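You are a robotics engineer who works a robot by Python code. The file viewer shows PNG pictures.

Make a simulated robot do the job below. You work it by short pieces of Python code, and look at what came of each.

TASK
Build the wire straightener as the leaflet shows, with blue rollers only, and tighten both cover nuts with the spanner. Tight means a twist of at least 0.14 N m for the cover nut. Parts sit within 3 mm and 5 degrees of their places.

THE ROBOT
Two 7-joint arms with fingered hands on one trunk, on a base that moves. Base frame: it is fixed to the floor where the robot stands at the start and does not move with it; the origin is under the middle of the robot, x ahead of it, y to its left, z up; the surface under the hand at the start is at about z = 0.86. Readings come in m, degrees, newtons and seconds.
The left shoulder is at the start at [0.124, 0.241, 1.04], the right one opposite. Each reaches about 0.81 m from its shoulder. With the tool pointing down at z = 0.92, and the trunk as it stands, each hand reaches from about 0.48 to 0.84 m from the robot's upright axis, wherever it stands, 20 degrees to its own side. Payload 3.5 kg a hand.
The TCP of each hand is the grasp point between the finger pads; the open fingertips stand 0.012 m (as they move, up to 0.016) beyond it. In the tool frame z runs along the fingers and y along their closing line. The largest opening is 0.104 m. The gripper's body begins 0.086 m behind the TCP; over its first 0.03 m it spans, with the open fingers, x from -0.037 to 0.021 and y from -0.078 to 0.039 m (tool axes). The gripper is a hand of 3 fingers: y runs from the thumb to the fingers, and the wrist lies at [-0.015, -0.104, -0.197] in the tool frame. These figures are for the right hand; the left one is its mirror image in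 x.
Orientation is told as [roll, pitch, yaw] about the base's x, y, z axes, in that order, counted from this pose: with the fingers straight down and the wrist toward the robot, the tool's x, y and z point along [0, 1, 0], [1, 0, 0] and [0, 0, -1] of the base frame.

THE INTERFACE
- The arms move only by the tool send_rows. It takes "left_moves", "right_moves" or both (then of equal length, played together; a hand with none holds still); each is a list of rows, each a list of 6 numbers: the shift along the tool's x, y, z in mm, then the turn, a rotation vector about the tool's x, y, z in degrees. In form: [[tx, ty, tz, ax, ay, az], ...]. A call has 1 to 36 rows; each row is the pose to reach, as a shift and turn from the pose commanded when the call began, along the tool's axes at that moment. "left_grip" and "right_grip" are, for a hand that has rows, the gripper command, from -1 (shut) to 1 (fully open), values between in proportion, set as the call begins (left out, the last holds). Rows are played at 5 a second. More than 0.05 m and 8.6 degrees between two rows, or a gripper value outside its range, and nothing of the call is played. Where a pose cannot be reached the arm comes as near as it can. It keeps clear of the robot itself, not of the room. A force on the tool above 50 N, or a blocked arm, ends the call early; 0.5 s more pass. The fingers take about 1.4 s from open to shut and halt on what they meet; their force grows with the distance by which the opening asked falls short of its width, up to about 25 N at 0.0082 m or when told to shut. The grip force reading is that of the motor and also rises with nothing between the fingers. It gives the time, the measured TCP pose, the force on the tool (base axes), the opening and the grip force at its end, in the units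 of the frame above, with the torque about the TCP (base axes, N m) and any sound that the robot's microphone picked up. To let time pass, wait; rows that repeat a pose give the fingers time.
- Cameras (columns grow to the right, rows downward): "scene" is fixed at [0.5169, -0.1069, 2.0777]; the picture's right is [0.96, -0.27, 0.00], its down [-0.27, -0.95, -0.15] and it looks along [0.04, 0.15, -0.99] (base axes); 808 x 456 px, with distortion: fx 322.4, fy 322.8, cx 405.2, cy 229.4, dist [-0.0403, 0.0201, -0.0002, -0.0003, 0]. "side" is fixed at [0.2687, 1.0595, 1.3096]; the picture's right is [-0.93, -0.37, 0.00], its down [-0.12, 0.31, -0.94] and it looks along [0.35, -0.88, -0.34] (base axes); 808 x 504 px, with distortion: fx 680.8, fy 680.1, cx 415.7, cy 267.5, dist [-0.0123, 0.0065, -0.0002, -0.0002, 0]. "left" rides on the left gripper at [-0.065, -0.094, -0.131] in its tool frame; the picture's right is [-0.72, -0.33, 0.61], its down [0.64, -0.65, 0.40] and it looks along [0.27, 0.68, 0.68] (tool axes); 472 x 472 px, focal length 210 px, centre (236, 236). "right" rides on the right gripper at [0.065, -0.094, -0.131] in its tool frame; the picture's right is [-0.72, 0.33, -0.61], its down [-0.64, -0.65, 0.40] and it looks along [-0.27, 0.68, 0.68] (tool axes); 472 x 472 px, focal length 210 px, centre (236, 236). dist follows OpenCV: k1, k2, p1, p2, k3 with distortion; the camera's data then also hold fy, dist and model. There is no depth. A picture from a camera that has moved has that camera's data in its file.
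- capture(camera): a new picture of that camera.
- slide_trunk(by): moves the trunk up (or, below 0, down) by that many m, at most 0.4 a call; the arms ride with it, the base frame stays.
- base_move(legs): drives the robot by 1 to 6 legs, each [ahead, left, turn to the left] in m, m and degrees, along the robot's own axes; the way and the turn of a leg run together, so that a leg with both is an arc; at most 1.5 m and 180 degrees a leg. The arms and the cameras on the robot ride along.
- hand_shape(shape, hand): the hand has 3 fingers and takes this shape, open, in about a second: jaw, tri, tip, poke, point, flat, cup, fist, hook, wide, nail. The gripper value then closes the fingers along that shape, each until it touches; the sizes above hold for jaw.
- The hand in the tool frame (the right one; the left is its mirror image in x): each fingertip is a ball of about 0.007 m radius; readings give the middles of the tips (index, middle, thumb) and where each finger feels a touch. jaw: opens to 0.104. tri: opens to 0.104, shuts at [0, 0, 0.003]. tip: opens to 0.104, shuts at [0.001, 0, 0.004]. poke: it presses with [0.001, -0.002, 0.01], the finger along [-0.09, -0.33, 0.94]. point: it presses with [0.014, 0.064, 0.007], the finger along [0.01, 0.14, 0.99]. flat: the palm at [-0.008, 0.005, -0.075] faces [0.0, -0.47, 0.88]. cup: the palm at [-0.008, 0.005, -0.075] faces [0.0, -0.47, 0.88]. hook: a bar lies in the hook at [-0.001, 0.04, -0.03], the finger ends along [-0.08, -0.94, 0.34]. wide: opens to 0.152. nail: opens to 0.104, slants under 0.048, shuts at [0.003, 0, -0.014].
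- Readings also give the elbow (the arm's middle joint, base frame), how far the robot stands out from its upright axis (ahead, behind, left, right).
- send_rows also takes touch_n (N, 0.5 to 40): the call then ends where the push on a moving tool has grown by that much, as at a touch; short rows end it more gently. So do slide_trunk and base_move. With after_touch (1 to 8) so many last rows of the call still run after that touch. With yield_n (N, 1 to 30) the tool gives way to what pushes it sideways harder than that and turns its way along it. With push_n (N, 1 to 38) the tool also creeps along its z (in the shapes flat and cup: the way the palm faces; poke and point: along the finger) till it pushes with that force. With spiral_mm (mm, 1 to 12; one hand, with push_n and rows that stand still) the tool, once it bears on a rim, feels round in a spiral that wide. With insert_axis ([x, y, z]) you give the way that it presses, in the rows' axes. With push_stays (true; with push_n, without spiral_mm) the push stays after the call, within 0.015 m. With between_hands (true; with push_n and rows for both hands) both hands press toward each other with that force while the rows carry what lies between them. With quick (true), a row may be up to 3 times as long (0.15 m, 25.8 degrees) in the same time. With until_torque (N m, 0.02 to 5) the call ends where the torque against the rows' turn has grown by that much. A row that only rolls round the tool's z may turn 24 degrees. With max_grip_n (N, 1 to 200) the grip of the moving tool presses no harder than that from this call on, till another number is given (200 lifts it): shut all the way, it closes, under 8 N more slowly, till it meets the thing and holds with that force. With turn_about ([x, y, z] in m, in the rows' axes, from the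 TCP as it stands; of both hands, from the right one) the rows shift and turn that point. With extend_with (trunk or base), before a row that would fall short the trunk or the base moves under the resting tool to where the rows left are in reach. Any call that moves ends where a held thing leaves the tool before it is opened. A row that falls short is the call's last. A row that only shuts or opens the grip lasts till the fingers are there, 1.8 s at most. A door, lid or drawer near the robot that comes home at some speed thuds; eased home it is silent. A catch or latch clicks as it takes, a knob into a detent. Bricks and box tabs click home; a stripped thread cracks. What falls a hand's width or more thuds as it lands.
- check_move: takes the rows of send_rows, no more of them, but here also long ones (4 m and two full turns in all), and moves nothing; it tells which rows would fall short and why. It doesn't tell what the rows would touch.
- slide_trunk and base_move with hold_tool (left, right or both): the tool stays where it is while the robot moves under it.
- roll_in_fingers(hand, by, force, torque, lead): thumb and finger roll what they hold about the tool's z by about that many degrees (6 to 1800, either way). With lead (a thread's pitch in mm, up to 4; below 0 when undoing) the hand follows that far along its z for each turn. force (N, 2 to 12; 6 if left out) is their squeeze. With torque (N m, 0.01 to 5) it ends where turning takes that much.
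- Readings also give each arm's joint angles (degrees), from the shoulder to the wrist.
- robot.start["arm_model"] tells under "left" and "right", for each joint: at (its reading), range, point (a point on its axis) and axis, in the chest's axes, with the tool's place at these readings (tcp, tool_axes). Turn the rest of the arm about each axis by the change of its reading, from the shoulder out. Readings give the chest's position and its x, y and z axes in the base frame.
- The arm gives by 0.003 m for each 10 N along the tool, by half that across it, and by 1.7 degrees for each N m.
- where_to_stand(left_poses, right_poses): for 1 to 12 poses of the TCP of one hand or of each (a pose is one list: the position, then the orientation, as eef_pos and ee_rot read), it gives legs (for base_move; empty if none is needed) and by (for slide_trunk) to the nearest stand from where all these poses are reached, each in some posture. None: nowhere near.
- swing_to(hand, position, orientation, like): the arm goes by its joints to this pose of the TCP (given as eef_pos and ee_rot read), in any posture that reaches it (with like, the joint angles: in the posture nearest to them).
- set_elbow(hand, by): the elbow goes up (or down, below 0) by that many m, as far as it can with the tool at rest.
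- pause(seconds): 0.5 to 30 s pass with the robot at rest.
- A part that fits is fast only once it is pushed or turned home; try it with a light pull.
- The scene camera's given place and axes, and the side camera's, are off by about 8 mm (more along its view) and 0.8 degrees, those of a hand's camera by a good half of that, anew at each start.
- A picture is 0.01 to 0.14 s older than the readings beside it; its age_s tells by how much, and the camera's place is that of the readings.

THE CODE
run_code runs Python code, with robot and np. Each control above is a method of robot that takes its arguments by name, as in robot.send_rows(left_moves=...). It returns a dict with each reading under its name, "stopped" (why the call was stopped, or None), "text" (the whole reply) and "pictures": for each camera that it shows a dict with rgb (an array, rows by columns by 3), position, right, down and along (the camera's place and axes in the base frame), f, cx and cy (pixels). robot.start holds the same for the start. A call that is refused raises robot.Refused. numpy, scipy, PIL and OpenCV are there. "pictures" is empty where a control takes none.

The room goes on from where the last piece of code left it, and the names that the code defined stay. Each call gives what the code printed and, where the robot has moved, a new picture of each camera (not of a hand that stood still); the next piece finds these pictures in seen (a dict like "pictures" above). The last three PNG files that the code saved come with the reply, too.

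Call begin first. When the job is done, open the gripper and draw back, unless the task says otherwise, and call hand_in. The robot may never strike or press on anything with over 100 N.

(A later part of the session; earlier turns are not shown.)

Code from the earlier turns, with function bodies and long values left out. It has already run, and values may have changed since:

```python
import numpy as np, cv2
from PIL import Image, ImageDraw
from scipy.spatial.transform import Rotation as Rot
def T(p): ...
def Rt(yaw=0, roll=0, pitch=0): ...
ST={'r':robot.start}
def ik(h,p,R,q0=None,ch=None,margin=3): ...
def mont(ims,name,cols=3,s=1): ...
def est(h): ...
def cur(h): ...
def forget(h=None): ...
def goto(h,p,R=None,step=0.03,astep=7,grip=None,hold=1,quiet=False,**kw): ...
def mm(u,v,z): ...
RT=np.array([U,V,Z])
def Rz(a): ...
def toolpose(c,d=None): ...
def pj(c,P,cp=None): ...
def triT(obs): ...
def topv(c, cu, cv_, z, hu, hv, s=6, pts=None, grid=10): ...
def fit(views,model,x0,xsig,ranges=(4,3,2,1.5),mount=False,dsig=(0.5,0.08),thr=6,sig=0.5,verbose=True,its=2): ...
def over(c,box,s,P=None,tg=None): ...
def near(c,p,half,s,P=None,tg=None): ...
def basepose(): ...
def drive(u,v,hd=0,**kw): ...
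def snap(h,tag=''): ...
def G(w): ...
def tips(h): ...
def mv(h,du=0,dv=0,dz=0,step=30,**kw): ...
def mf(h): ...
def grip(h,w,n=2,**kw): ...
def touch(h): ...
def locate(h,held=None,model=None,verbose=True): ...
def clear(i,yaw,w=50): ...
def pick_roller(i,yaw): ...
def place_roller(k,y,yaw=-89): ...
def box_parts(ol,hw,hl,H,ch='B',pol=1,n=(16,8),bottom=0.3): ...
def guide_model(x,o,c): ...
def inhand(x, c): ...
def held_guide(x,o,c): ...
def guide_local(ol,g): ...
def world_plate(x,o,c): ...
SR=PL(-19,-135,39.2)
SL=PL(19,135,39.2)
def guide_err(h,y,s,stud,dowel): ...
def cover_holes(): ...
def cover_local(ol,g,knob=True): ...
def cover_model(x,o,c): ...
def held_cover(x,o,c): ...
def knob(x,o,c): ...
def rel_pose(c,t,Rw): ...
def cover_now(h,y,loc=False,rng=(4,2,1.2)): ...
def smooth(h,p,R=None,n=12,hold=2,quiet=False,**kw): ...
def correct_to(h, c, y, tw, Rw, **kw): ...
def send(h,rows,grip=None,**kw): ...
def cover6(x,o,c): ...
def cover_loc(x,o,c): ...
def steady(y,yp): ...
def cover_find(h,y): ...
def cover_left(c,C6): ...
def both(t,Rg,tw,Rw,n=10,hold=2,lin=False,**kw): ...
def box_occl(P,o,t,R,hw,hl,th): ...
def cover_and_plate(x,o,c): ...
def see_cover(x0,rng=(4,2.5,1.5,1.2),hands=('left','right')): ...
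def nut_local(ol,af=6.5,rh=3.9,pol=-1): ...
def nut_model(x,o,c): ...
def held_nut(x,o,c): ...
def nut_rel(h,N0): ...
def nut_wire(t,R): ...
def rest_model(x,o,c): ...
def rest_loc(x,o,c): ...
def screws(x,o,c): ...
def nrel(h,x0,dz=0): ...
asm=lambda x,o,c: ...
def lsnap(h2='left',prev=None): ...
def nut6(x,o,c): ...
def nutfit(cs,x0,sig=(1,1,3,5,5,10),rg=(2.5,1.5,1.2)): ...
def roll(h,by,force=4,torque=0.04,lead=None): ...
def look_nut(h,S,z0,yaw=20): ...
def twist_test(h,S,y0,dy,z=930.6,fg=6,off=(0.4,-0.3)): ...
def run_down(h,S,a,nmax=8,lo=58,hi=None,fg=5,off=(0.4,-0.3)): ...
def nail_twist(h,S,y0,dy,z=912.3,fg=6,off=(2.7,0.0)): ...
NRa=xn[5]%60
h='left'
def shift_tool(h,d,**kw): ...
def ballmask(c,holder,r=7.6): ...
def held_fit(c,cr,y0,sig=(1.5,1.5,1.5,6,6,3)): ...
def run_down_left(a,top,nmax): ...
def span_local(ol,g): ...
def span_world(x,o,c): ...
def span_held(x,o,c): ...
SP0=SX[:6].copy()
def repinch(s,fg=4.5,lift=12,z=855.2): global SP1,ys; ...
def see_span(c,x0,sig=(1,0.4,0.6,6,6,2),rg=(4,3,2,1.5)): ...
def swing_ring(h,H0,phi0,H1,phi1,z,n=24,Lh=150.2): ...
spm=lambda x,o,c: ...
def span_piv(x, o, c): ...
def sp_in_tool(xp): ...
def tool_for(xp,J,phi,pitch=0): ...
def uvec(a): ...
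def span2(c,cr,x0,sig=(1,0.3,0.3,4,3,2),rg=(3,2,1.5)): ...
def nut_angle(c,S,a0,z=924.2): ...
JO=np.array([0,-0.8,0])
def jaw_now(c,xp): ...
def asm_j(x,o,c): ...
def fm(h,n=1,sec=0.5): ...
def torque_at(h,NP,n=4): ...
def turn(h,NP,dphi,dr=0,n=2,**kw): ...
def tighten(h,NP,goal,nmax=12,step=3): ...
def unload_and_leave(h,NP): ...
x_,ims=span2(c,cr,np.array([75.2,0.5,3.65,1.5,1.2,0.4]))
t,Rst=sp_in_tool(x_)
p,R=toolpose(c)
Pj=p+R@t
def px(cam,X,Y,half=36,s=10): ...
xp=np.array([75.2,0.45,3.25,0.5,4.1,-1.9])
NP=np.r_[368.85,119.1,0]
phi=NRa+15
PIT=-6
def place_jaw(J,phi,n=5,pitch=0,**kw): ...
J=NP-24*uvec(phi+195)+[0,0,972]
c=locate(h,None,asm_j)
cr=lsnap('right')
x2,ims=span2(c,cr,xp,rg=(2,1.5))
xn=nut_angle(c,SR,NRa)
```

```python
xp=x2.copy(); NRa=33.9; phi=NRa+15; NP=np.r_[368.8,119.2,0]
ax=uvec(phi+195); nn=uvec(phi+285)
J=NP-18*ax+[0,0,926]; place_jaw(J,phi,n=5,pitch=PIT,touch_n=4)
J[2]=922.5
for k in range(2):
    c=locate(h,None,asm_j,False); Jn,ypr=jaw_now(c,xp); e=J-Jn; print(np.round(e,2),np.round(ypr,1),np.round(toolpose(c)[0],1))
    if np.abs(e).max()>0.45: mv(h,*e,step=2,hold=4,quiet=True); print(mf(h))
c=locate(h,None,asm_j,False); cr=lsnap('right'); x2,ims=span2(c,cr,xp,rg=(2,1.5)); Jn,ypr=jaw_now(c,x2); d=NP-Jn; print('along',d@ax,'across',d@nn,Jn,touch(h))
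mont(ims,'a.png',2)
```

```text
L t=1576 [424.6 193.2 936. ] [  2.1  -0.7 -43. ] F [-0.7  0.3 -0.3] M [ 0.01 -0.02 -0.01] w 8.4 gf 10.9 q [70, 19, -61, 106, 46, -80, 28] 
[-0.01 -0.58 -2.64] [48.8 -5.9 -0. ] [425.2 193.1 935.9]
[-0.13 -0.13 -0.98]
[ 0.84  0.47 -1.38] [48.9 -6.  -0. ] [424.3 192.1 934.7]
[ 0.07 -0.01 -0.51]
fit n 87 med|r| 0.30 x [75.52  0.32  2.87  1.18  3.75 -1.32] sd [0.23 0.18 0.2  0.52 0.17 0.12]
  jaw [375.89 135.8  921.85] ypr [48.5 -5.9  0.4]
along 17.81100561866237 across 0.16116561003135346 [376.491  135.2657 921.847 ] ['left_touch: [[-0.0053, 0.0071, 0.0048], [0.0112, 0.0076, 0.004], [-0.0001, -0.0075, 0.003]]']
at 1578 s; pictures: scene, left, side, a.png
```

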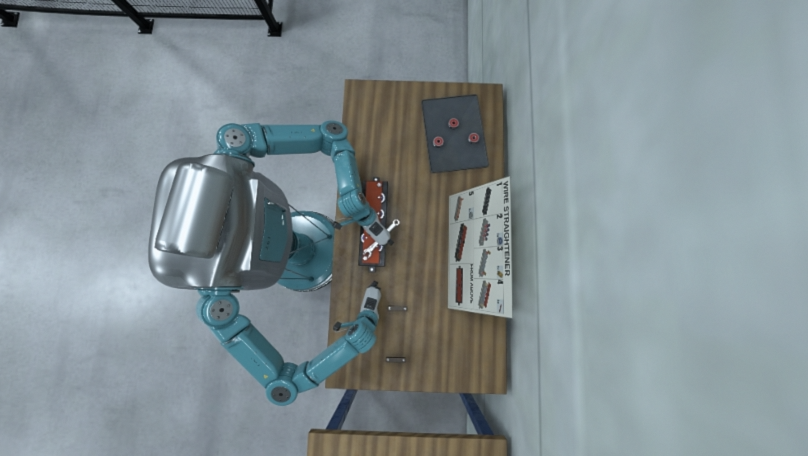

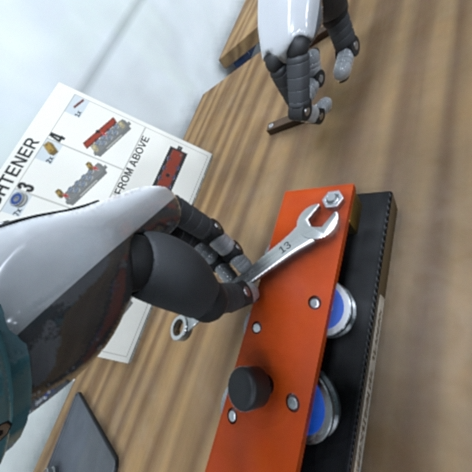

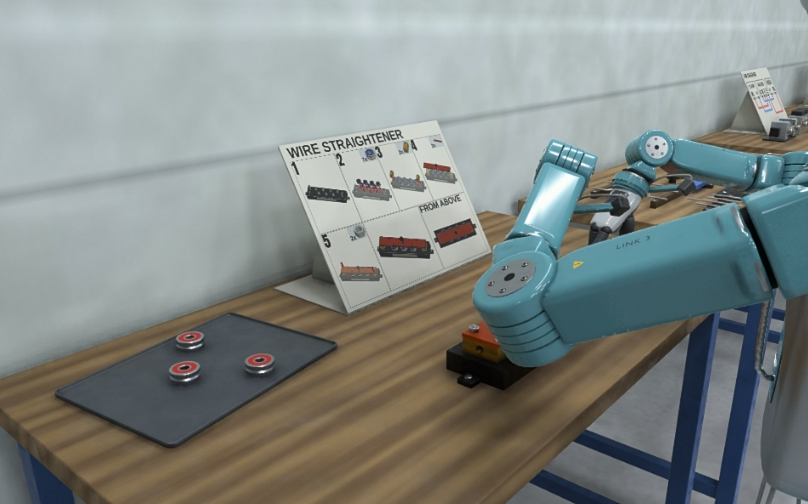

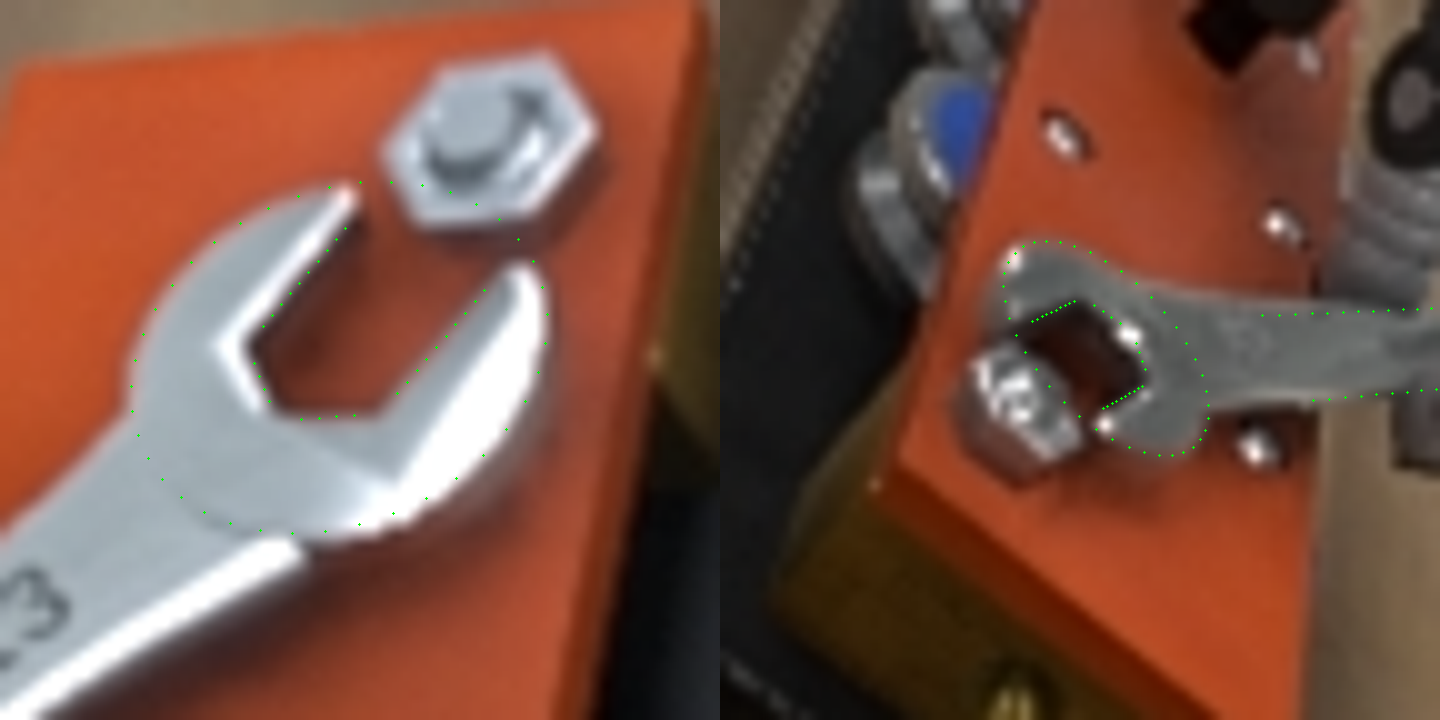

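```python
xp=x2.copy(); p_start=T(est(h)[0])*1000
mv(h,*(ax*5),step=2.5,hold=4,quiet=True); print(mf(h))
for i in range(14):
    f=mf(h); al=f@ax; ac=f@nn; gone=(T(est(h)[0])*1000-p_start)@ax
    d=nn*np.clip(1.8*ac,-1.5,1.5)*(abs(ac)>0.4)+ax*((2.0 if gone<14 else 1.0) if al>-0.9 else 0)
    if np.linalg.norm(d)<0.1 or gone>20: break
    mv(h,*d,step=2,hold=4,quiet=True); f=mf(h); print(i,np.round(T(est(h)[0])*1000,1),'gone %.1f F along %.2f across %.2f z %.2f'%((T(est(h)[0])*1000-p_start)@ax,f@ax,f@nn,f[2]),ST['r']['left_width'])
print(tips(h),touch(h))
c=locate(h,None,asm_j,False); cr=lsnap('right')
mont([near(c,np.r_[NP[:2],922],30,12),near(cr,np.r_[NP[:2],922],30,12)],'a.png',2)
```

```text
[-0.02 -0.16 -0.85]
0 [421.9 186.9 932.8] gone 5.6 F along 0.08 across 0.16 z -0.82 0.0084
1 [421.2 183.9 933.7] gone 8.6 F along 0.34 across 0.14 z -1.06 0.0084
2 [420.2 182.1 932.9] gone 10.7 F along -0.12 across 0.26 z -0.68 0.0084
3 [420.  181.3 932.3] gone 11.5 F along -0.11 across 0.14 z -1.13 0.0084
4 [419.3 179.1 931.9] gone 13.7 F along 0.37 across 0.17 z -0.61 0.0084
5 [418.1 177.2 932.6] gone 16.0 F along 0.03 across -0.09 z -0.97 0.0084
6 [418.1 175.7 932.7] gone 17.3 F along -0.24 across 0.23 z -0.41 0.0084
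7 [417.8 175.  932.8] gone 18.1 F along -2.04 across 0.46 z -0.42 0.0084
8 [418.1 175.3 932.7] gone 17.7 F along -2.32 across 0.80 z -0.52 0.0084
9 [419.4 174.4 932.8] gone 17.9 F along -1.64 across 0.32 z -0.77 0.0083
[[-6.5, 11.1, 3.7], [10.8, 11.9, 4.0], [-0.2, -11.9, 2.9]] ['left_touch: [[-0.007, 0.0069, 0.0043], [0.0109, 0.0077, 0.0051], [0.0006, -0.0068, 0.0031]]']
at 1592 s; pictures: scene, left, side, a.png
```

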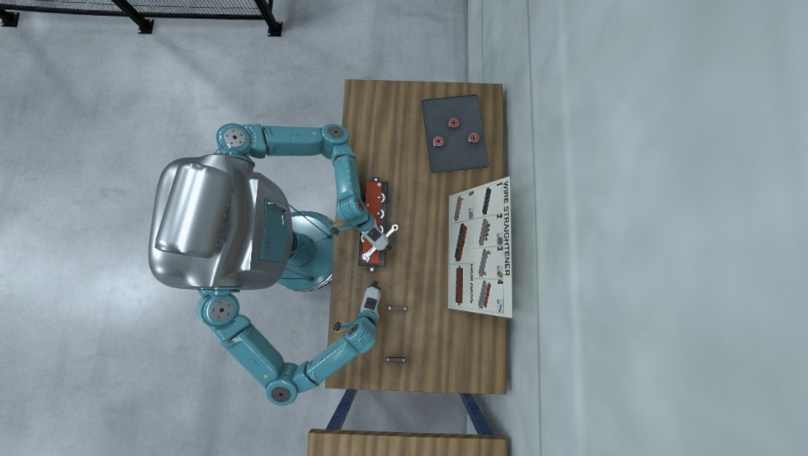

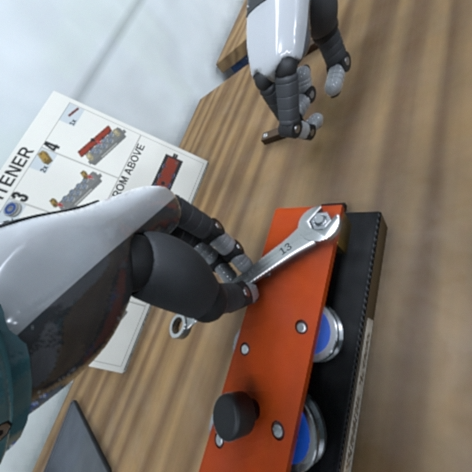

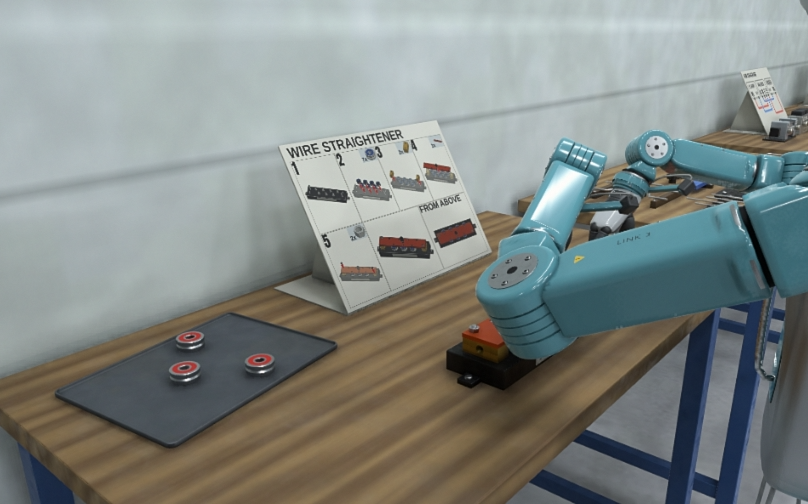

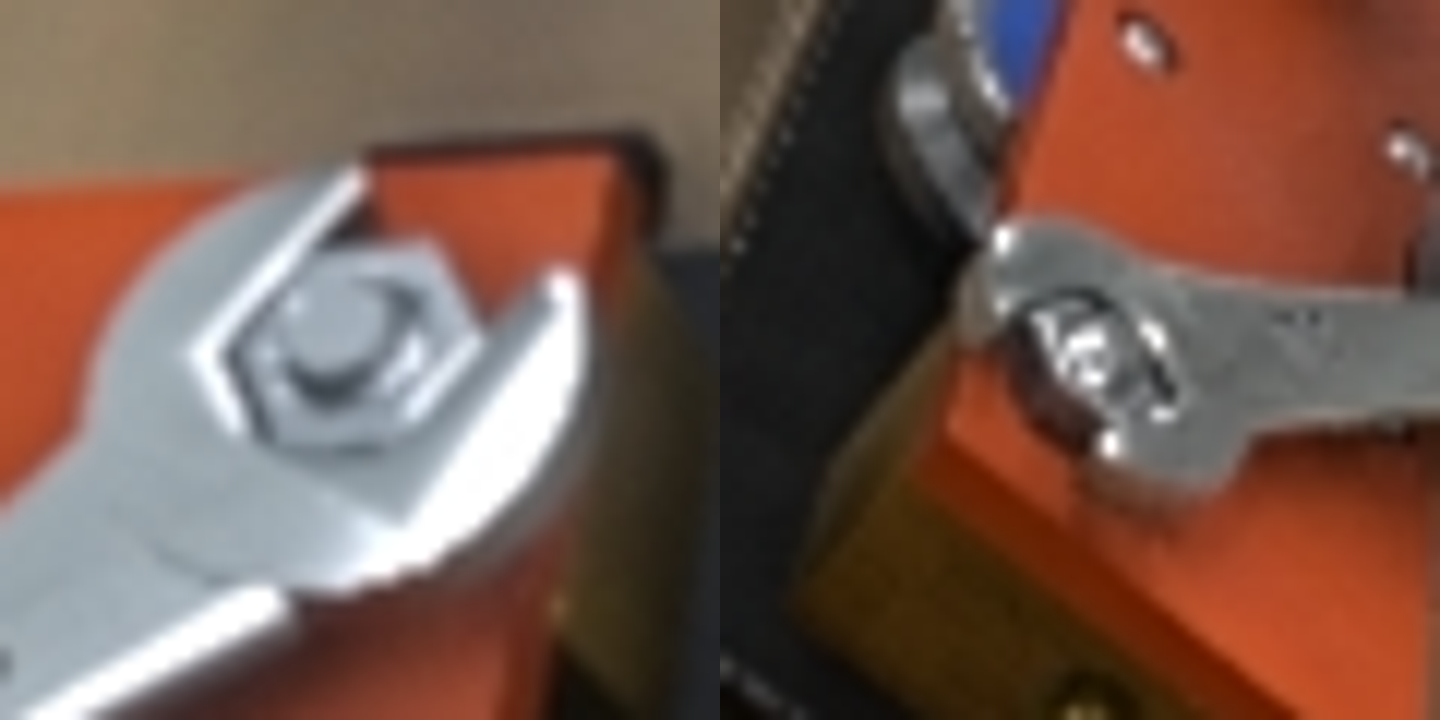

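```python
mv('right',-10,-45,0,step=15,hold=1,quiet=True)
mv(h,0,0,-0.6,hold=2,quiet=True)
log=tighten(h,NP,0.21,nmax=8,step=4)
cr=lsnap('right')
mont([over(c,(270,180,360,270),4) for c in log]+[near(cr,np.r_[NP[:2],922],20,9)],'a.png',5)
```

```text
start tz -0.009 radial 1.03 ang 47.7
0 tz 0.100 (Mz -0.035) radial 1.63 Fz -0.52 ang 44.0 w 7.7 [[-0.0069, 0.0064, 0.0032], [0.011, 0.0054, 0.0041], [-0.0006, -0.0072, 0.0033]]
1 tz 0.126 (Mz -0.037) radial -0.22 Fz -0.64 ang 39.8 w 8.4 [[-0.005, 0.0058, 0.0043], [0.0112, 0.0063, 0.0027], [0.0001, -0.0075, 0.0027]]
2 tz 0.091 (Mz -0.025) radial -0.52 Fz -0.58 ang 36.2 w 8.3 [[-0.0059, 0.006, 0.0039], [0.0101, 0.0057, 0.0029], [0.0002, -0.0064, 0.0029]]
3 tz 0.080 (Mz -0.015) radial -0.86 Fz -0.70 ang 32.3 w 8.3 [[-0.0059, 0.0059, 0.0042], [0.0109, 0.0058, 0.0036], [-0.0005, -0.0071, 0.0035]]
4 tz 0.169 (Mz 0.007) radial 1.74 Fz -0.42 ang 27.6 w 8.4 [[-0.0056, 0.0059, 0.0037], [0.011, 0.0058, 0.0036], [0.0003, -0.0067, 0.0036]]
5 tz 0.203 (Mz 0.003) radial 2.49 Fz -0.35 ang 25.2 w 9.6 [[-0.0059, 0.0058, 0.0034], [0.0114, 0.0061, 0.0038], [0.0002, -0.0068, 0.0026]]
6 tz 0.163 (Mz -0.060) radial 1.77 Fz -0.50 ang 23.5 w 8.0 [[-0.0057, 0.0057, 0.0023], [0.0109, 0.0056, 0.0037], [-0.0012, -0.0075, 0.0034]]
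7 tz 0.205 (Mz -0.015) radial -0.26 Fz -0.73 ang 21.8 w 7.6 [[-0.0065, 0.0054, 0.0033], [0.0108, 0.006, 0.0044], [-0.0003, -0.0084, 0.004]]
at 1619 s; pictures: scene, right, left, side, a.png
```

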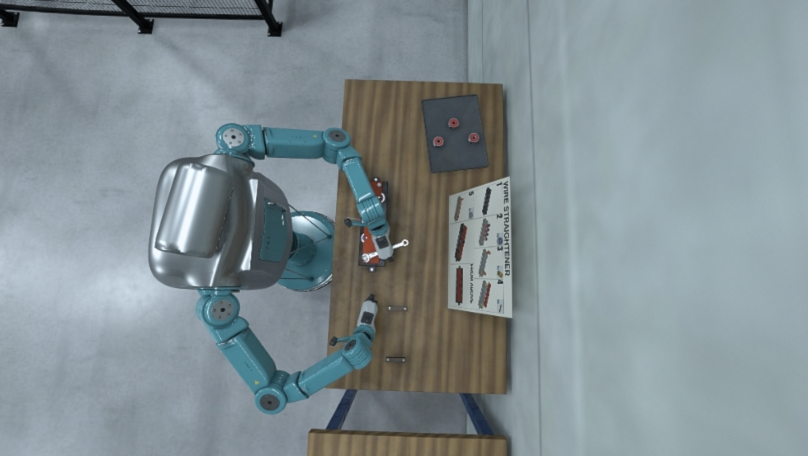

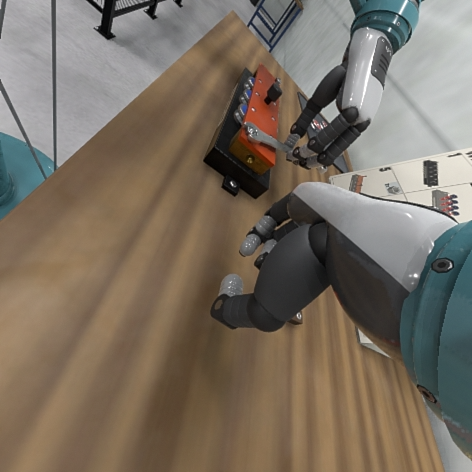

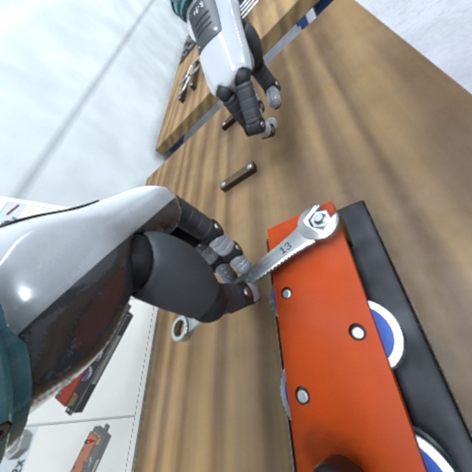

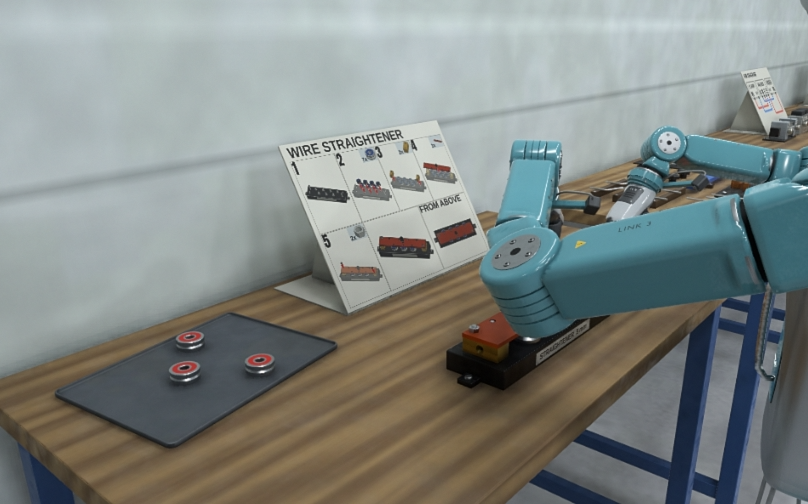

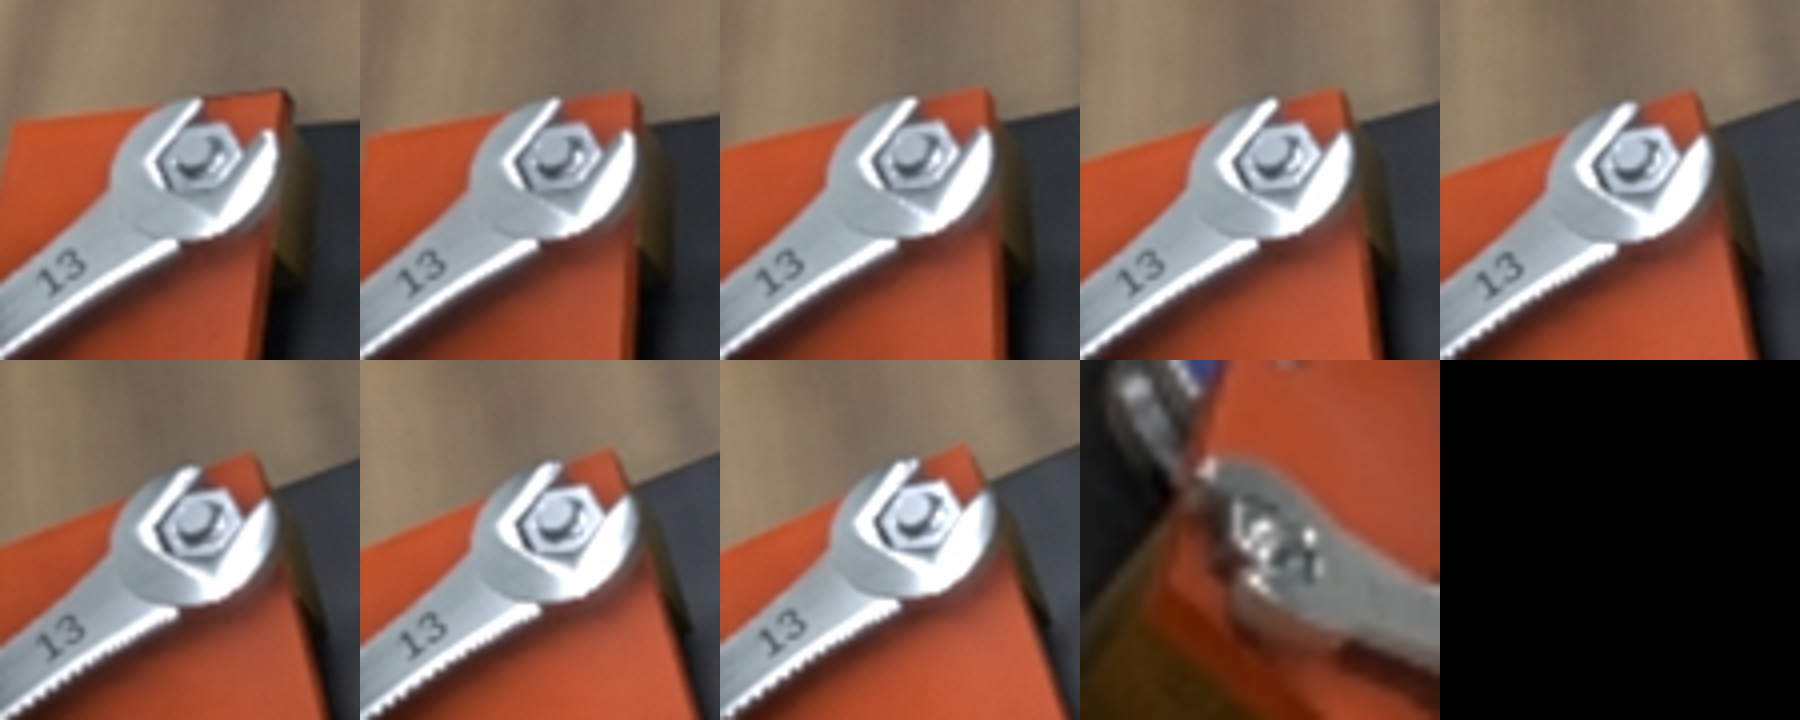

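```python
tz,fr,F,M,ang=torque_at(h,NP,n=8); print('held torque %.3f radial %.2f'%(tz,fr),np.round(F,2),np.round(M,3),ang)
for k in range(4):
    if tz>=0.212: break
    turn(h,NP,2,dr=np.clip((fr-0.8)*0.3,-0.4,0.4))
    tz,fr,F,M,ang=torque_at(h,NP,n=8); print('held torque %.3f radial %.2f'%(tz,fr),np.round(F,2),np.round(M,3),round(ang,1),touch(h))
c=snap(h); Image.fromarray(over(c,(270,180,360,270),8)).save('a.png')
```

```text
held torque 0.186 radial -0.47 [-1.45  2.35 -0.55] [-0.     0.005 -0.019] 21.835674306661993
held torque 0.201 radial 1.22 [ 0.17  3.09 -0.49] [ 0.005 -0.002 -0.014] 20.0 ['left_touch: [[-0.0053, 0.0077, 0.0041], [0.0106, 0.0061, 0.0039], [-0.0013, -0.0067, 0.0028]]']
held torque 0.201 radial 1.32 [ 0.38  3.08 -0.53] [-0.001 -0.019 -0.008] 18.0 ['left_touch: [[-0.0066, 0.0065, 0.0039], [0.0109, 0.0058, 0.0042], [-0.0003, -0.0068, 0.0026]]']
held torque 0.216 radial 0.78 [ 0.03  2.79 -0.79] [ 0.005 -0.012  0.015] 15.7 ['left_touch: [[-0.0069, 0.0061, 0.0042], [0.0112, 0.006, 0.0043], [0.0006, -0.0078, 0.0032]]']
at 1638 s; pictures: scene, left, side, a.png
```

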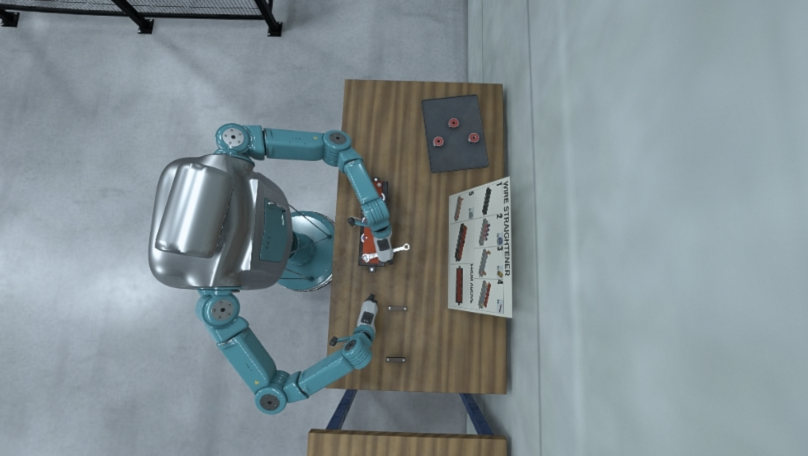

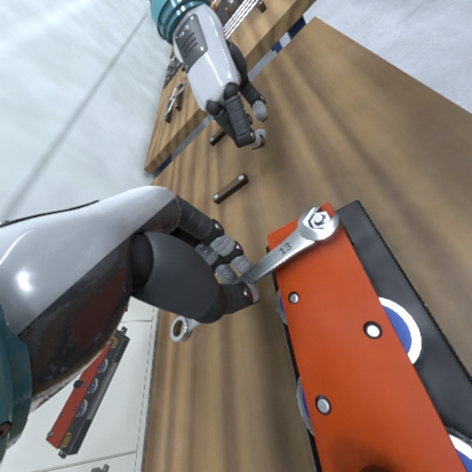

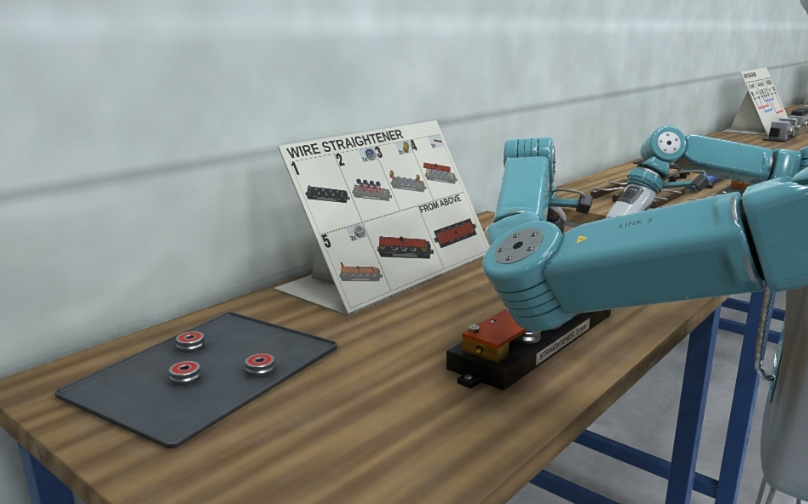

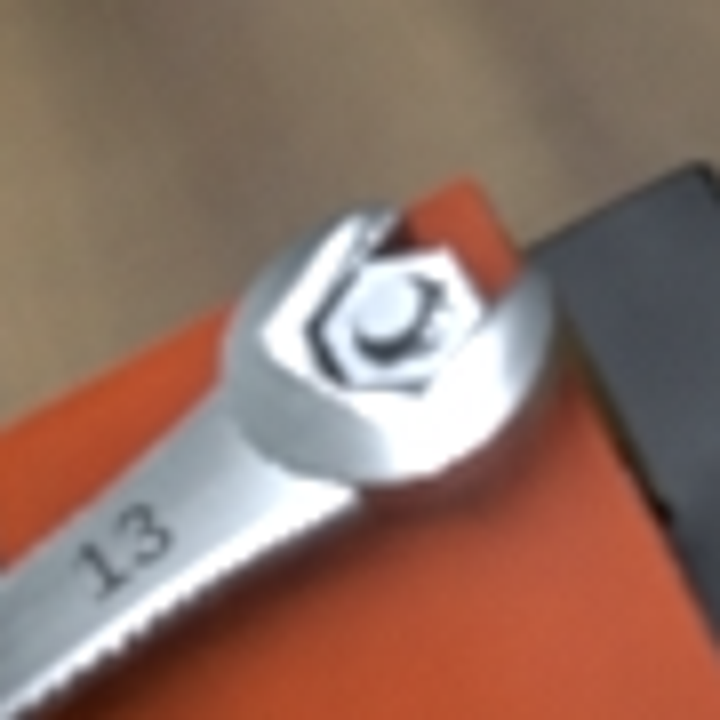

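```python
unload_and_leave(h,NP)
c=locate(h,None,asm_j)
x=nut_angle(c,SR,7)
print(x)
near(c,np.r_[SR[:2],924],40,8).save('a.png') if hasattr(near(c,np.r_[SR[:2],924],40,8),'save') else Image.fromarray(near(c,np.r_[SR[:2],924],40,8)).save('a.png')
```

```text
back: tz 0.035 radial -0.24 ang 17.5
back: tz 0.000 radial -0.02 ang 19.6
0 [442.1 146.5 933.2] F along -0.03 across -0.53 z -0.34
1 [445.7 148.2 932.8] F along 0.39 across -0.19 z -0.67
2 [450.7 152.8 933.7] F along 0.19 across -0.22 z -0.87
3 [455.3 156.1 933.3] F along 0.01 across -0.26 z -0.62
[[-4.6, 11.1, 3.8], [11.6, 11.8, 4.3], [-0.4, -12.2, 2.9]] ['left_touch: [[-0.0053, 0.0076, 0.0042], [0.0109, 0.0074, 0.0033], [0.0002, -0.0065, 0.003]]']
  locate n 129 med 0.21 d [ 0.21 -0.32 -0.66 -0.01  0.01 -0.01] sd [0.07 0.08 0.16]
fit n 24 med|r| 0.20 x [368.82 119.34 924.2    0.     0.     5.45] sd [0.07 0.09 2.15]
[368.8207 119.3448 924.2      0.       0.       5.4509]
at 1647 s; pictures: scene, left, side, a.png
```

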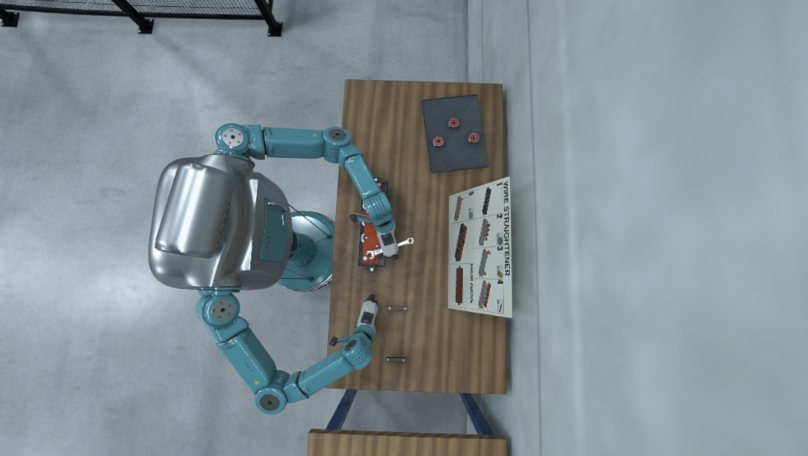

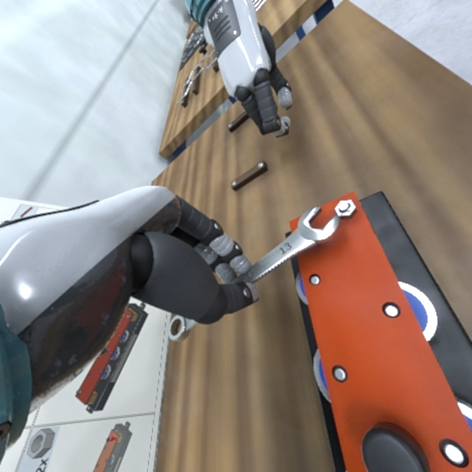

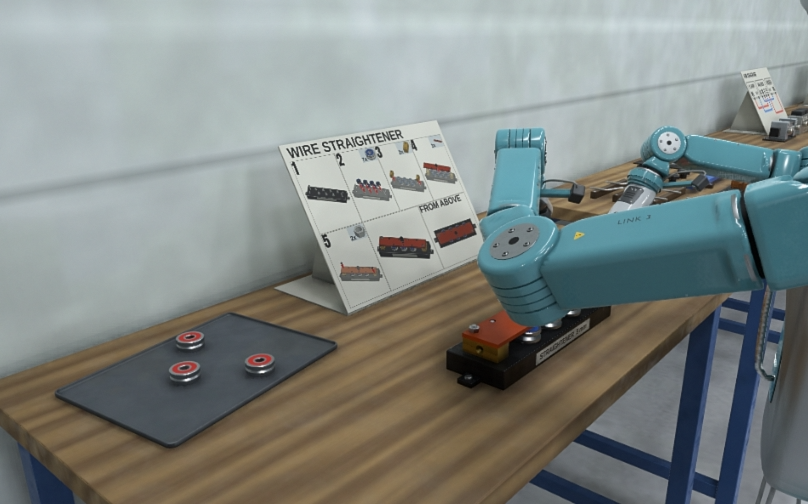

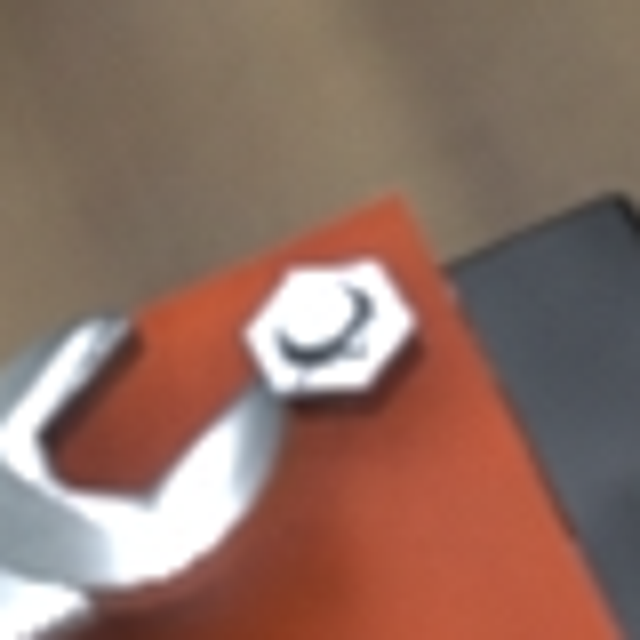

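```python
mv(h,10,0,55,step=12,hold=1)
print(basepose(), np.round(T(cur('right')[0])*1000,1), JO)
for phi in (86,75,65):
  for pitch in (0,-3):
    p,R=tool_for(xp,[453.6,523.2,868],phi,pitch)
    print(phi,pitch,np.round(T(p)*1000,1),np.round(Rot.from_matrix(RT@R).as_euler('ZYX',degrees=True),1),ik(h,p,R))
print(jaw_now(snap(h),xp))
```

```text
L t=1648 [ 467.2  156.7 1002.6] [  2.2  -0.8 -70.5] F [-0.2  0.3 -0.6] M [-0.    0.01 -0.01] w 9.5 gf 10.9 q [83, 11, -59, 80, 72, -76, -9] 
(np.float64(-0.08705903661038368), np.float64(0.2023477307618543), np.float64(-0.3999999999999986)) [390. -60. 900.] [ 0.  -0.8  0. ]
86 0 [458.5 598.8 870.9] [ 84.6   3.7 178.7] (array([ 28.6862,  53.9108, -10.2508,  99.209 ,  54.5899, -67.8284,  10.3149]), np.float64(0.0012423080661434617))
86 -3 [458.5 598.5 874.8] [ 84.6   0.7 178.8] (array([ 30.2572,  56.0022, -13.8427, 101.0776,  52.4913, -67.6114,  13.1237]), np.float64(0.0010489914387683359))
75 0 [472.8 596.4 870.9] [ 73.6   3.7 178.7] (array([ 34.8883,  52.3544, -13.0591,  90.916 ,  63.3486, -67.9698,  -6.3376]), np.float64(0.006556480711866963))
75 -3 [472.8 596.2 874.8] [ 73.6   0.7 178.8] (array([ 34.8592,  52.7203, -13.6665,  93.4067,  60.1752, -68.3799,  -4.6527]), np.float64(0.006556403264416777))
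65 0 [485.3 592.  870.9] [ 63.6   3.7 178.7] (array([ 41.8012,  51.0733, -17.6896,  82.6191,  70.9995, -69.2854, -20.6017]), np.float64(0.005480082120433014))
65 -3 [485.2 591.8 874.8] [ 63.6   0.7 178.8] (array([ 42.4482,  53.9311, -21.6645,  85.7093,  70.3465, -66.4229, -17.8677]), np.float64(0.0009804074411456285))
(array([397.7943, 128.9208, 991.8708]), array([20.8983, -5.9571,  0.2837]))
at 1648 s; pictures: scene, left, side
```

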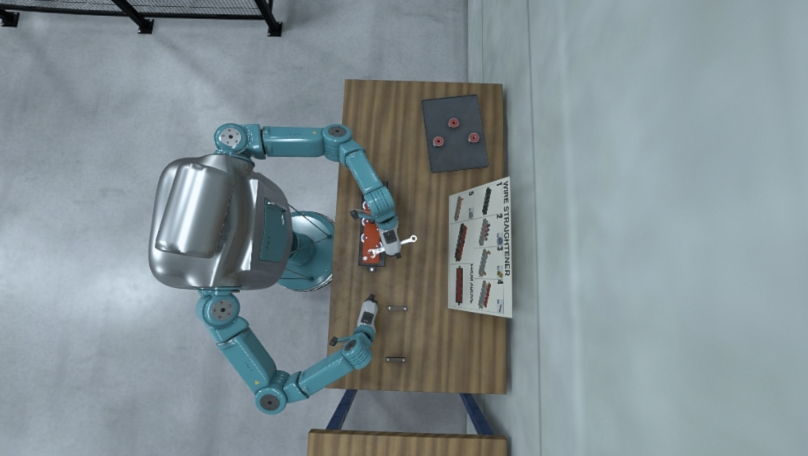

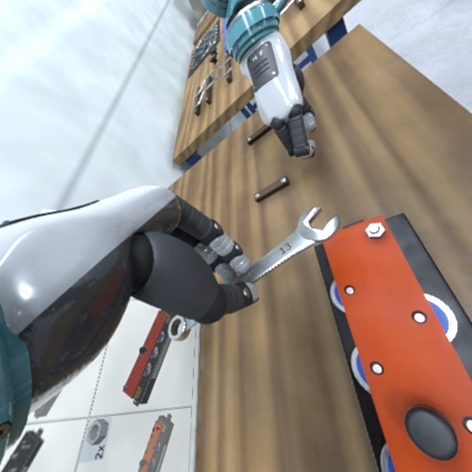

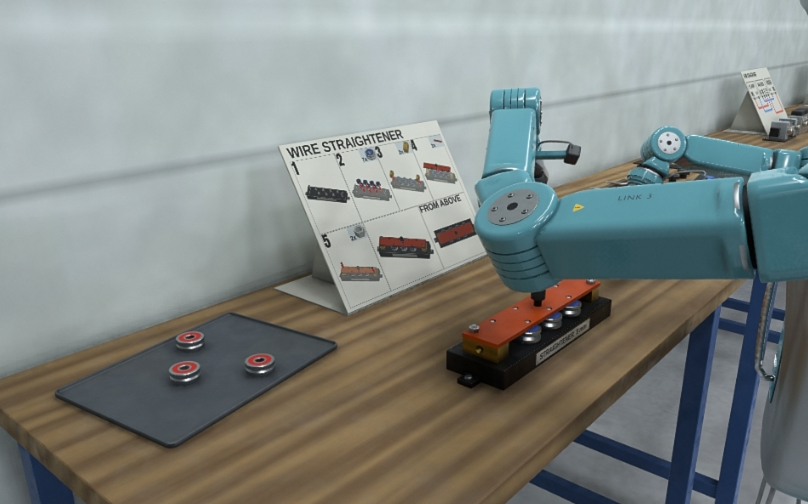

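```python
mv('right',0,-20,90,step=25,hold=1)
p,R=tool_for(xp,[453.6,523.2,992],86,0)
smooth(h,p,R,n=26,hold=2,touch_n=None) if False else smooth(h,p,R,n=26,hold=2)
print(tips(h),touch(h))
print(jaw_now(snap(h),xp))
```

```text
R t=1649 [389.1 -79.8 992.3] [ 0.1  0.2 75.1] F [-0.2  0.6  0.6] M [ 0.01 -0.02  0.01] w 24.4 gf 0.0 q [66, 61, -41, 101, 102, -83, -40] 
L t=1655 [457.7 599.4 995.4] [-3.5 -1.3 -5.5] F [ 0.   0.3 -0.3] M [ 0.02 -0.02 -0.02] w 8.6 gf 11.1 q [61, 72, -38, 102, 72, -69, 20] 
[[-4.6, 11.1, 3.8], [11.6, 11.8, 4.3], [-0.4, -12.2, 2.9]] ['left_touch: [[-0.0054, 0.0067, 0.0044], [0.0102, 0.0077, 0.0033], [-0.0003, -0.0066, 0.0026]]']
(array([454.063 , 523.2732, 991.8609]), array([85.8032, -0.2406, -0.0336]))
at 1655 s; pictures: scene, right, left, side
```

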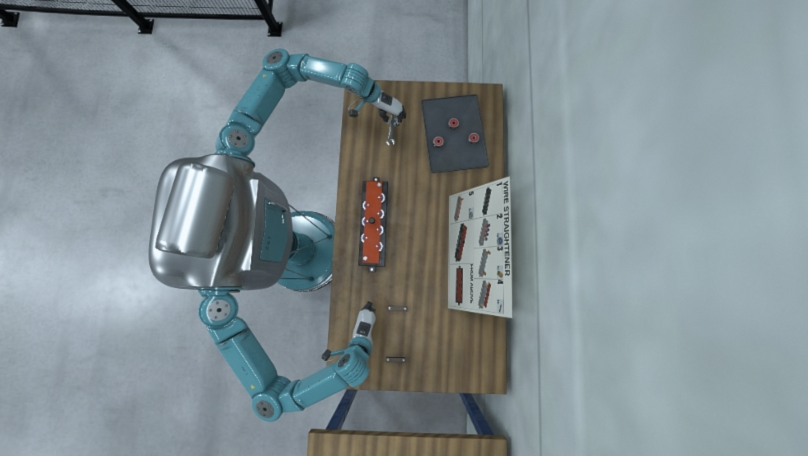

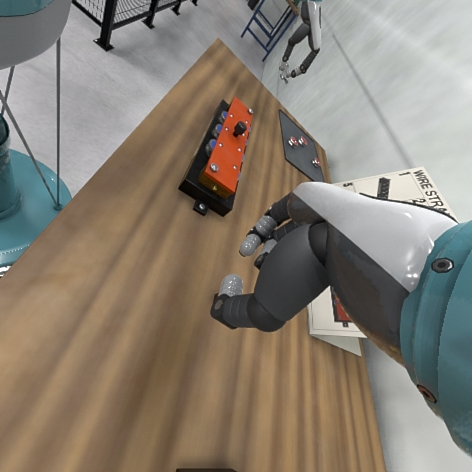

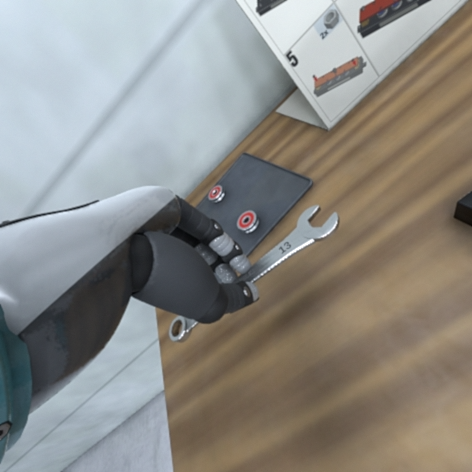

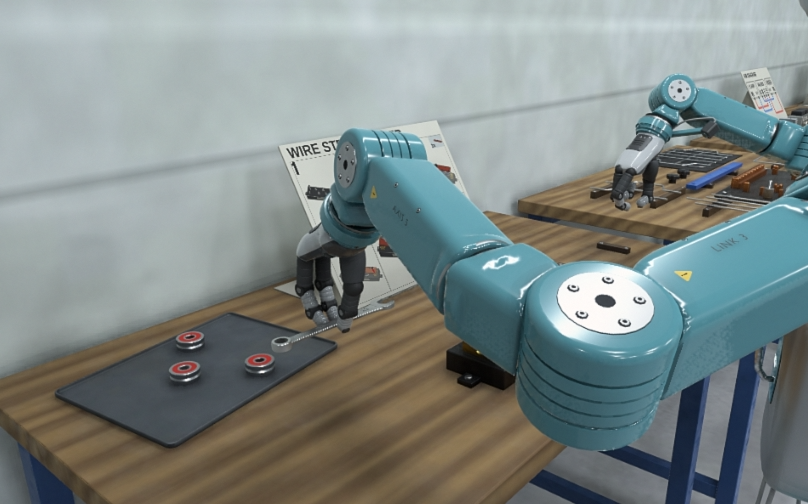

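```python
p,R=tool_for(xp,[453.6,523.2,885],86,-2)
smooth(h,p,R,n=14,hold=2)
print(jaw_now(snap(h),xp), mf(h))
r=mv(h,0,0,-20,step=1.5,hold=1,touch_n=1.5)
print(jaw_now(snap(h),xp), mf(h), touch(h))
```

```text
L t=1659 [457.7 598.2 891.3] [-2.  -1.6 -5.2] F [ 0.3 -0.4 -1.4] M [-0.02 -0.03 -0.02] w 7.1 gf 10.8 q [50, 72, -45, 102, 63, -53, 24] 
(array([454.5279, 522.3852, 885.8128]), array([86.1497, -1.7673, -0.3587])) [-0.42 -0.24 -0.92]
L t=1660 [458.7 598.4 885.4] [-1.9 -1.5 -5.1] F [-0.7 -0.5  0.1] M [-0.03 -0.04  0.  ] w 0.0 gf 7.6 q [49, 71, -45, 101, 62, -52, 24] STOP: stopped in row 5 (left hand): the held thing left the tool; the commanded pose is now the measured one
Traceback (most recent call last):
  File "code167", line 4, in <module>
    r=mv(h,0,0,-20,step=1.5,hold=1,touch_n=1.5)
  File "code54", line 6, in send
    show(h); raise RuntimeError(r['stopped'])
             ^^^^^^^^^^^^^^^^^^^^^^^^^^^^^^^^
RuntimeError: stopped in row 5 (left hand): the held thing left the tool; the commanded pose is now the measured one
at 1660 s; pictures: scene, left, side
```

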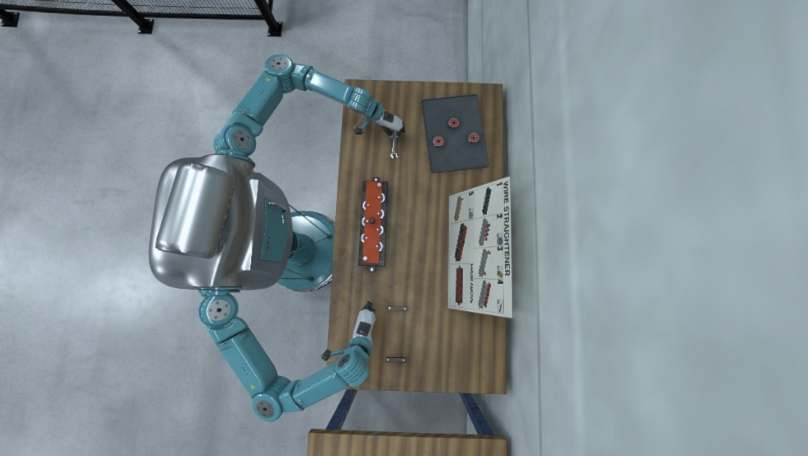

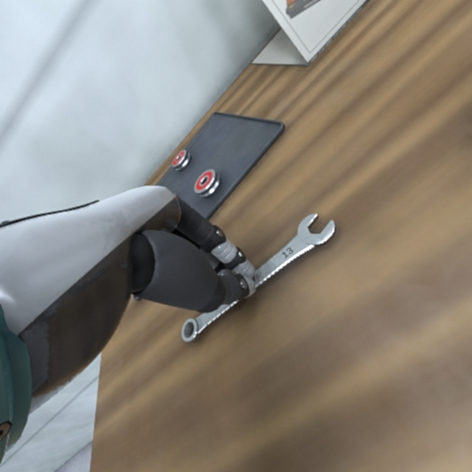

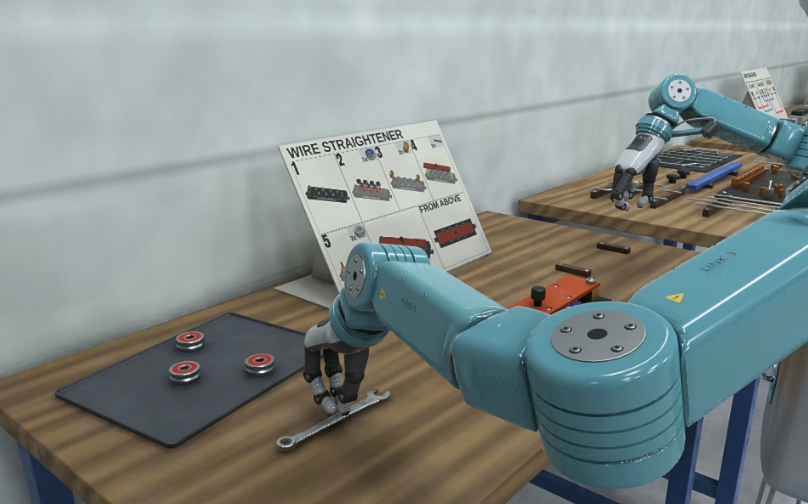

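```python
forget(h)
mv(h,-10,0,45,step=15,hold=1)
grip(h,60,n=5)
mv(h,-35,0,10,step=15,hold=2)
c=snap(h)
d=dict(c)
try:
    x=fit([d],span_world,np.array(SP0),[10,10,0,5,0,0],ranges=(14,8,4,2,1.5),dsig=(0.01,0.001))
    print(x, SP0)
except Exception as e:
    print('err',e)
im=topv(c,455,600,863,90,130,s=3,pts=None)
(im if hasattr(im,'save') else Image.fromarray(im)).save('a.png')
```

```text
L t=1662 [448.8 598.  933.1] [-1.9 -1.5 -5.2] F [ 0.5 -0.2  0.2] M [0.02 0.01 0.02] w 0.0 gf 10.7 q [53, 74, -42, 105, 66, -58, 24] 
L t=1664 [448.8 598.4 933. ] [-1.9 -1.5 -5.2] F [ 0.8 -0.1  0.1] M [-0.01  0.01  0.02] w 59.1 gf 0.0 q [53, 74, -42, 105, 66, -58, 24] 
L t=1665 [413.1 598.3 941. ] [-1.9 -1.5 -5.2] F [ 0.7 -0.2  0. ] M [-0.01 -0.01  0.  ] w 59.1 gf 0.1 q [49, 83, -41, 113, 68, -55, 28] 
fit n 71 med|r| 0.14 x [460.86 526.14 862.8   87.37   0.    -0.6 ] sd [0.14 0.37 0.13]
[460.8627 526.1418 862.7998  87.3671   0.      -0.6003] [453.5651 523.1844 862.7998  85.9548   0.      -0.6003]
at 1665 s; pictures: scene, left, side, a.png
```

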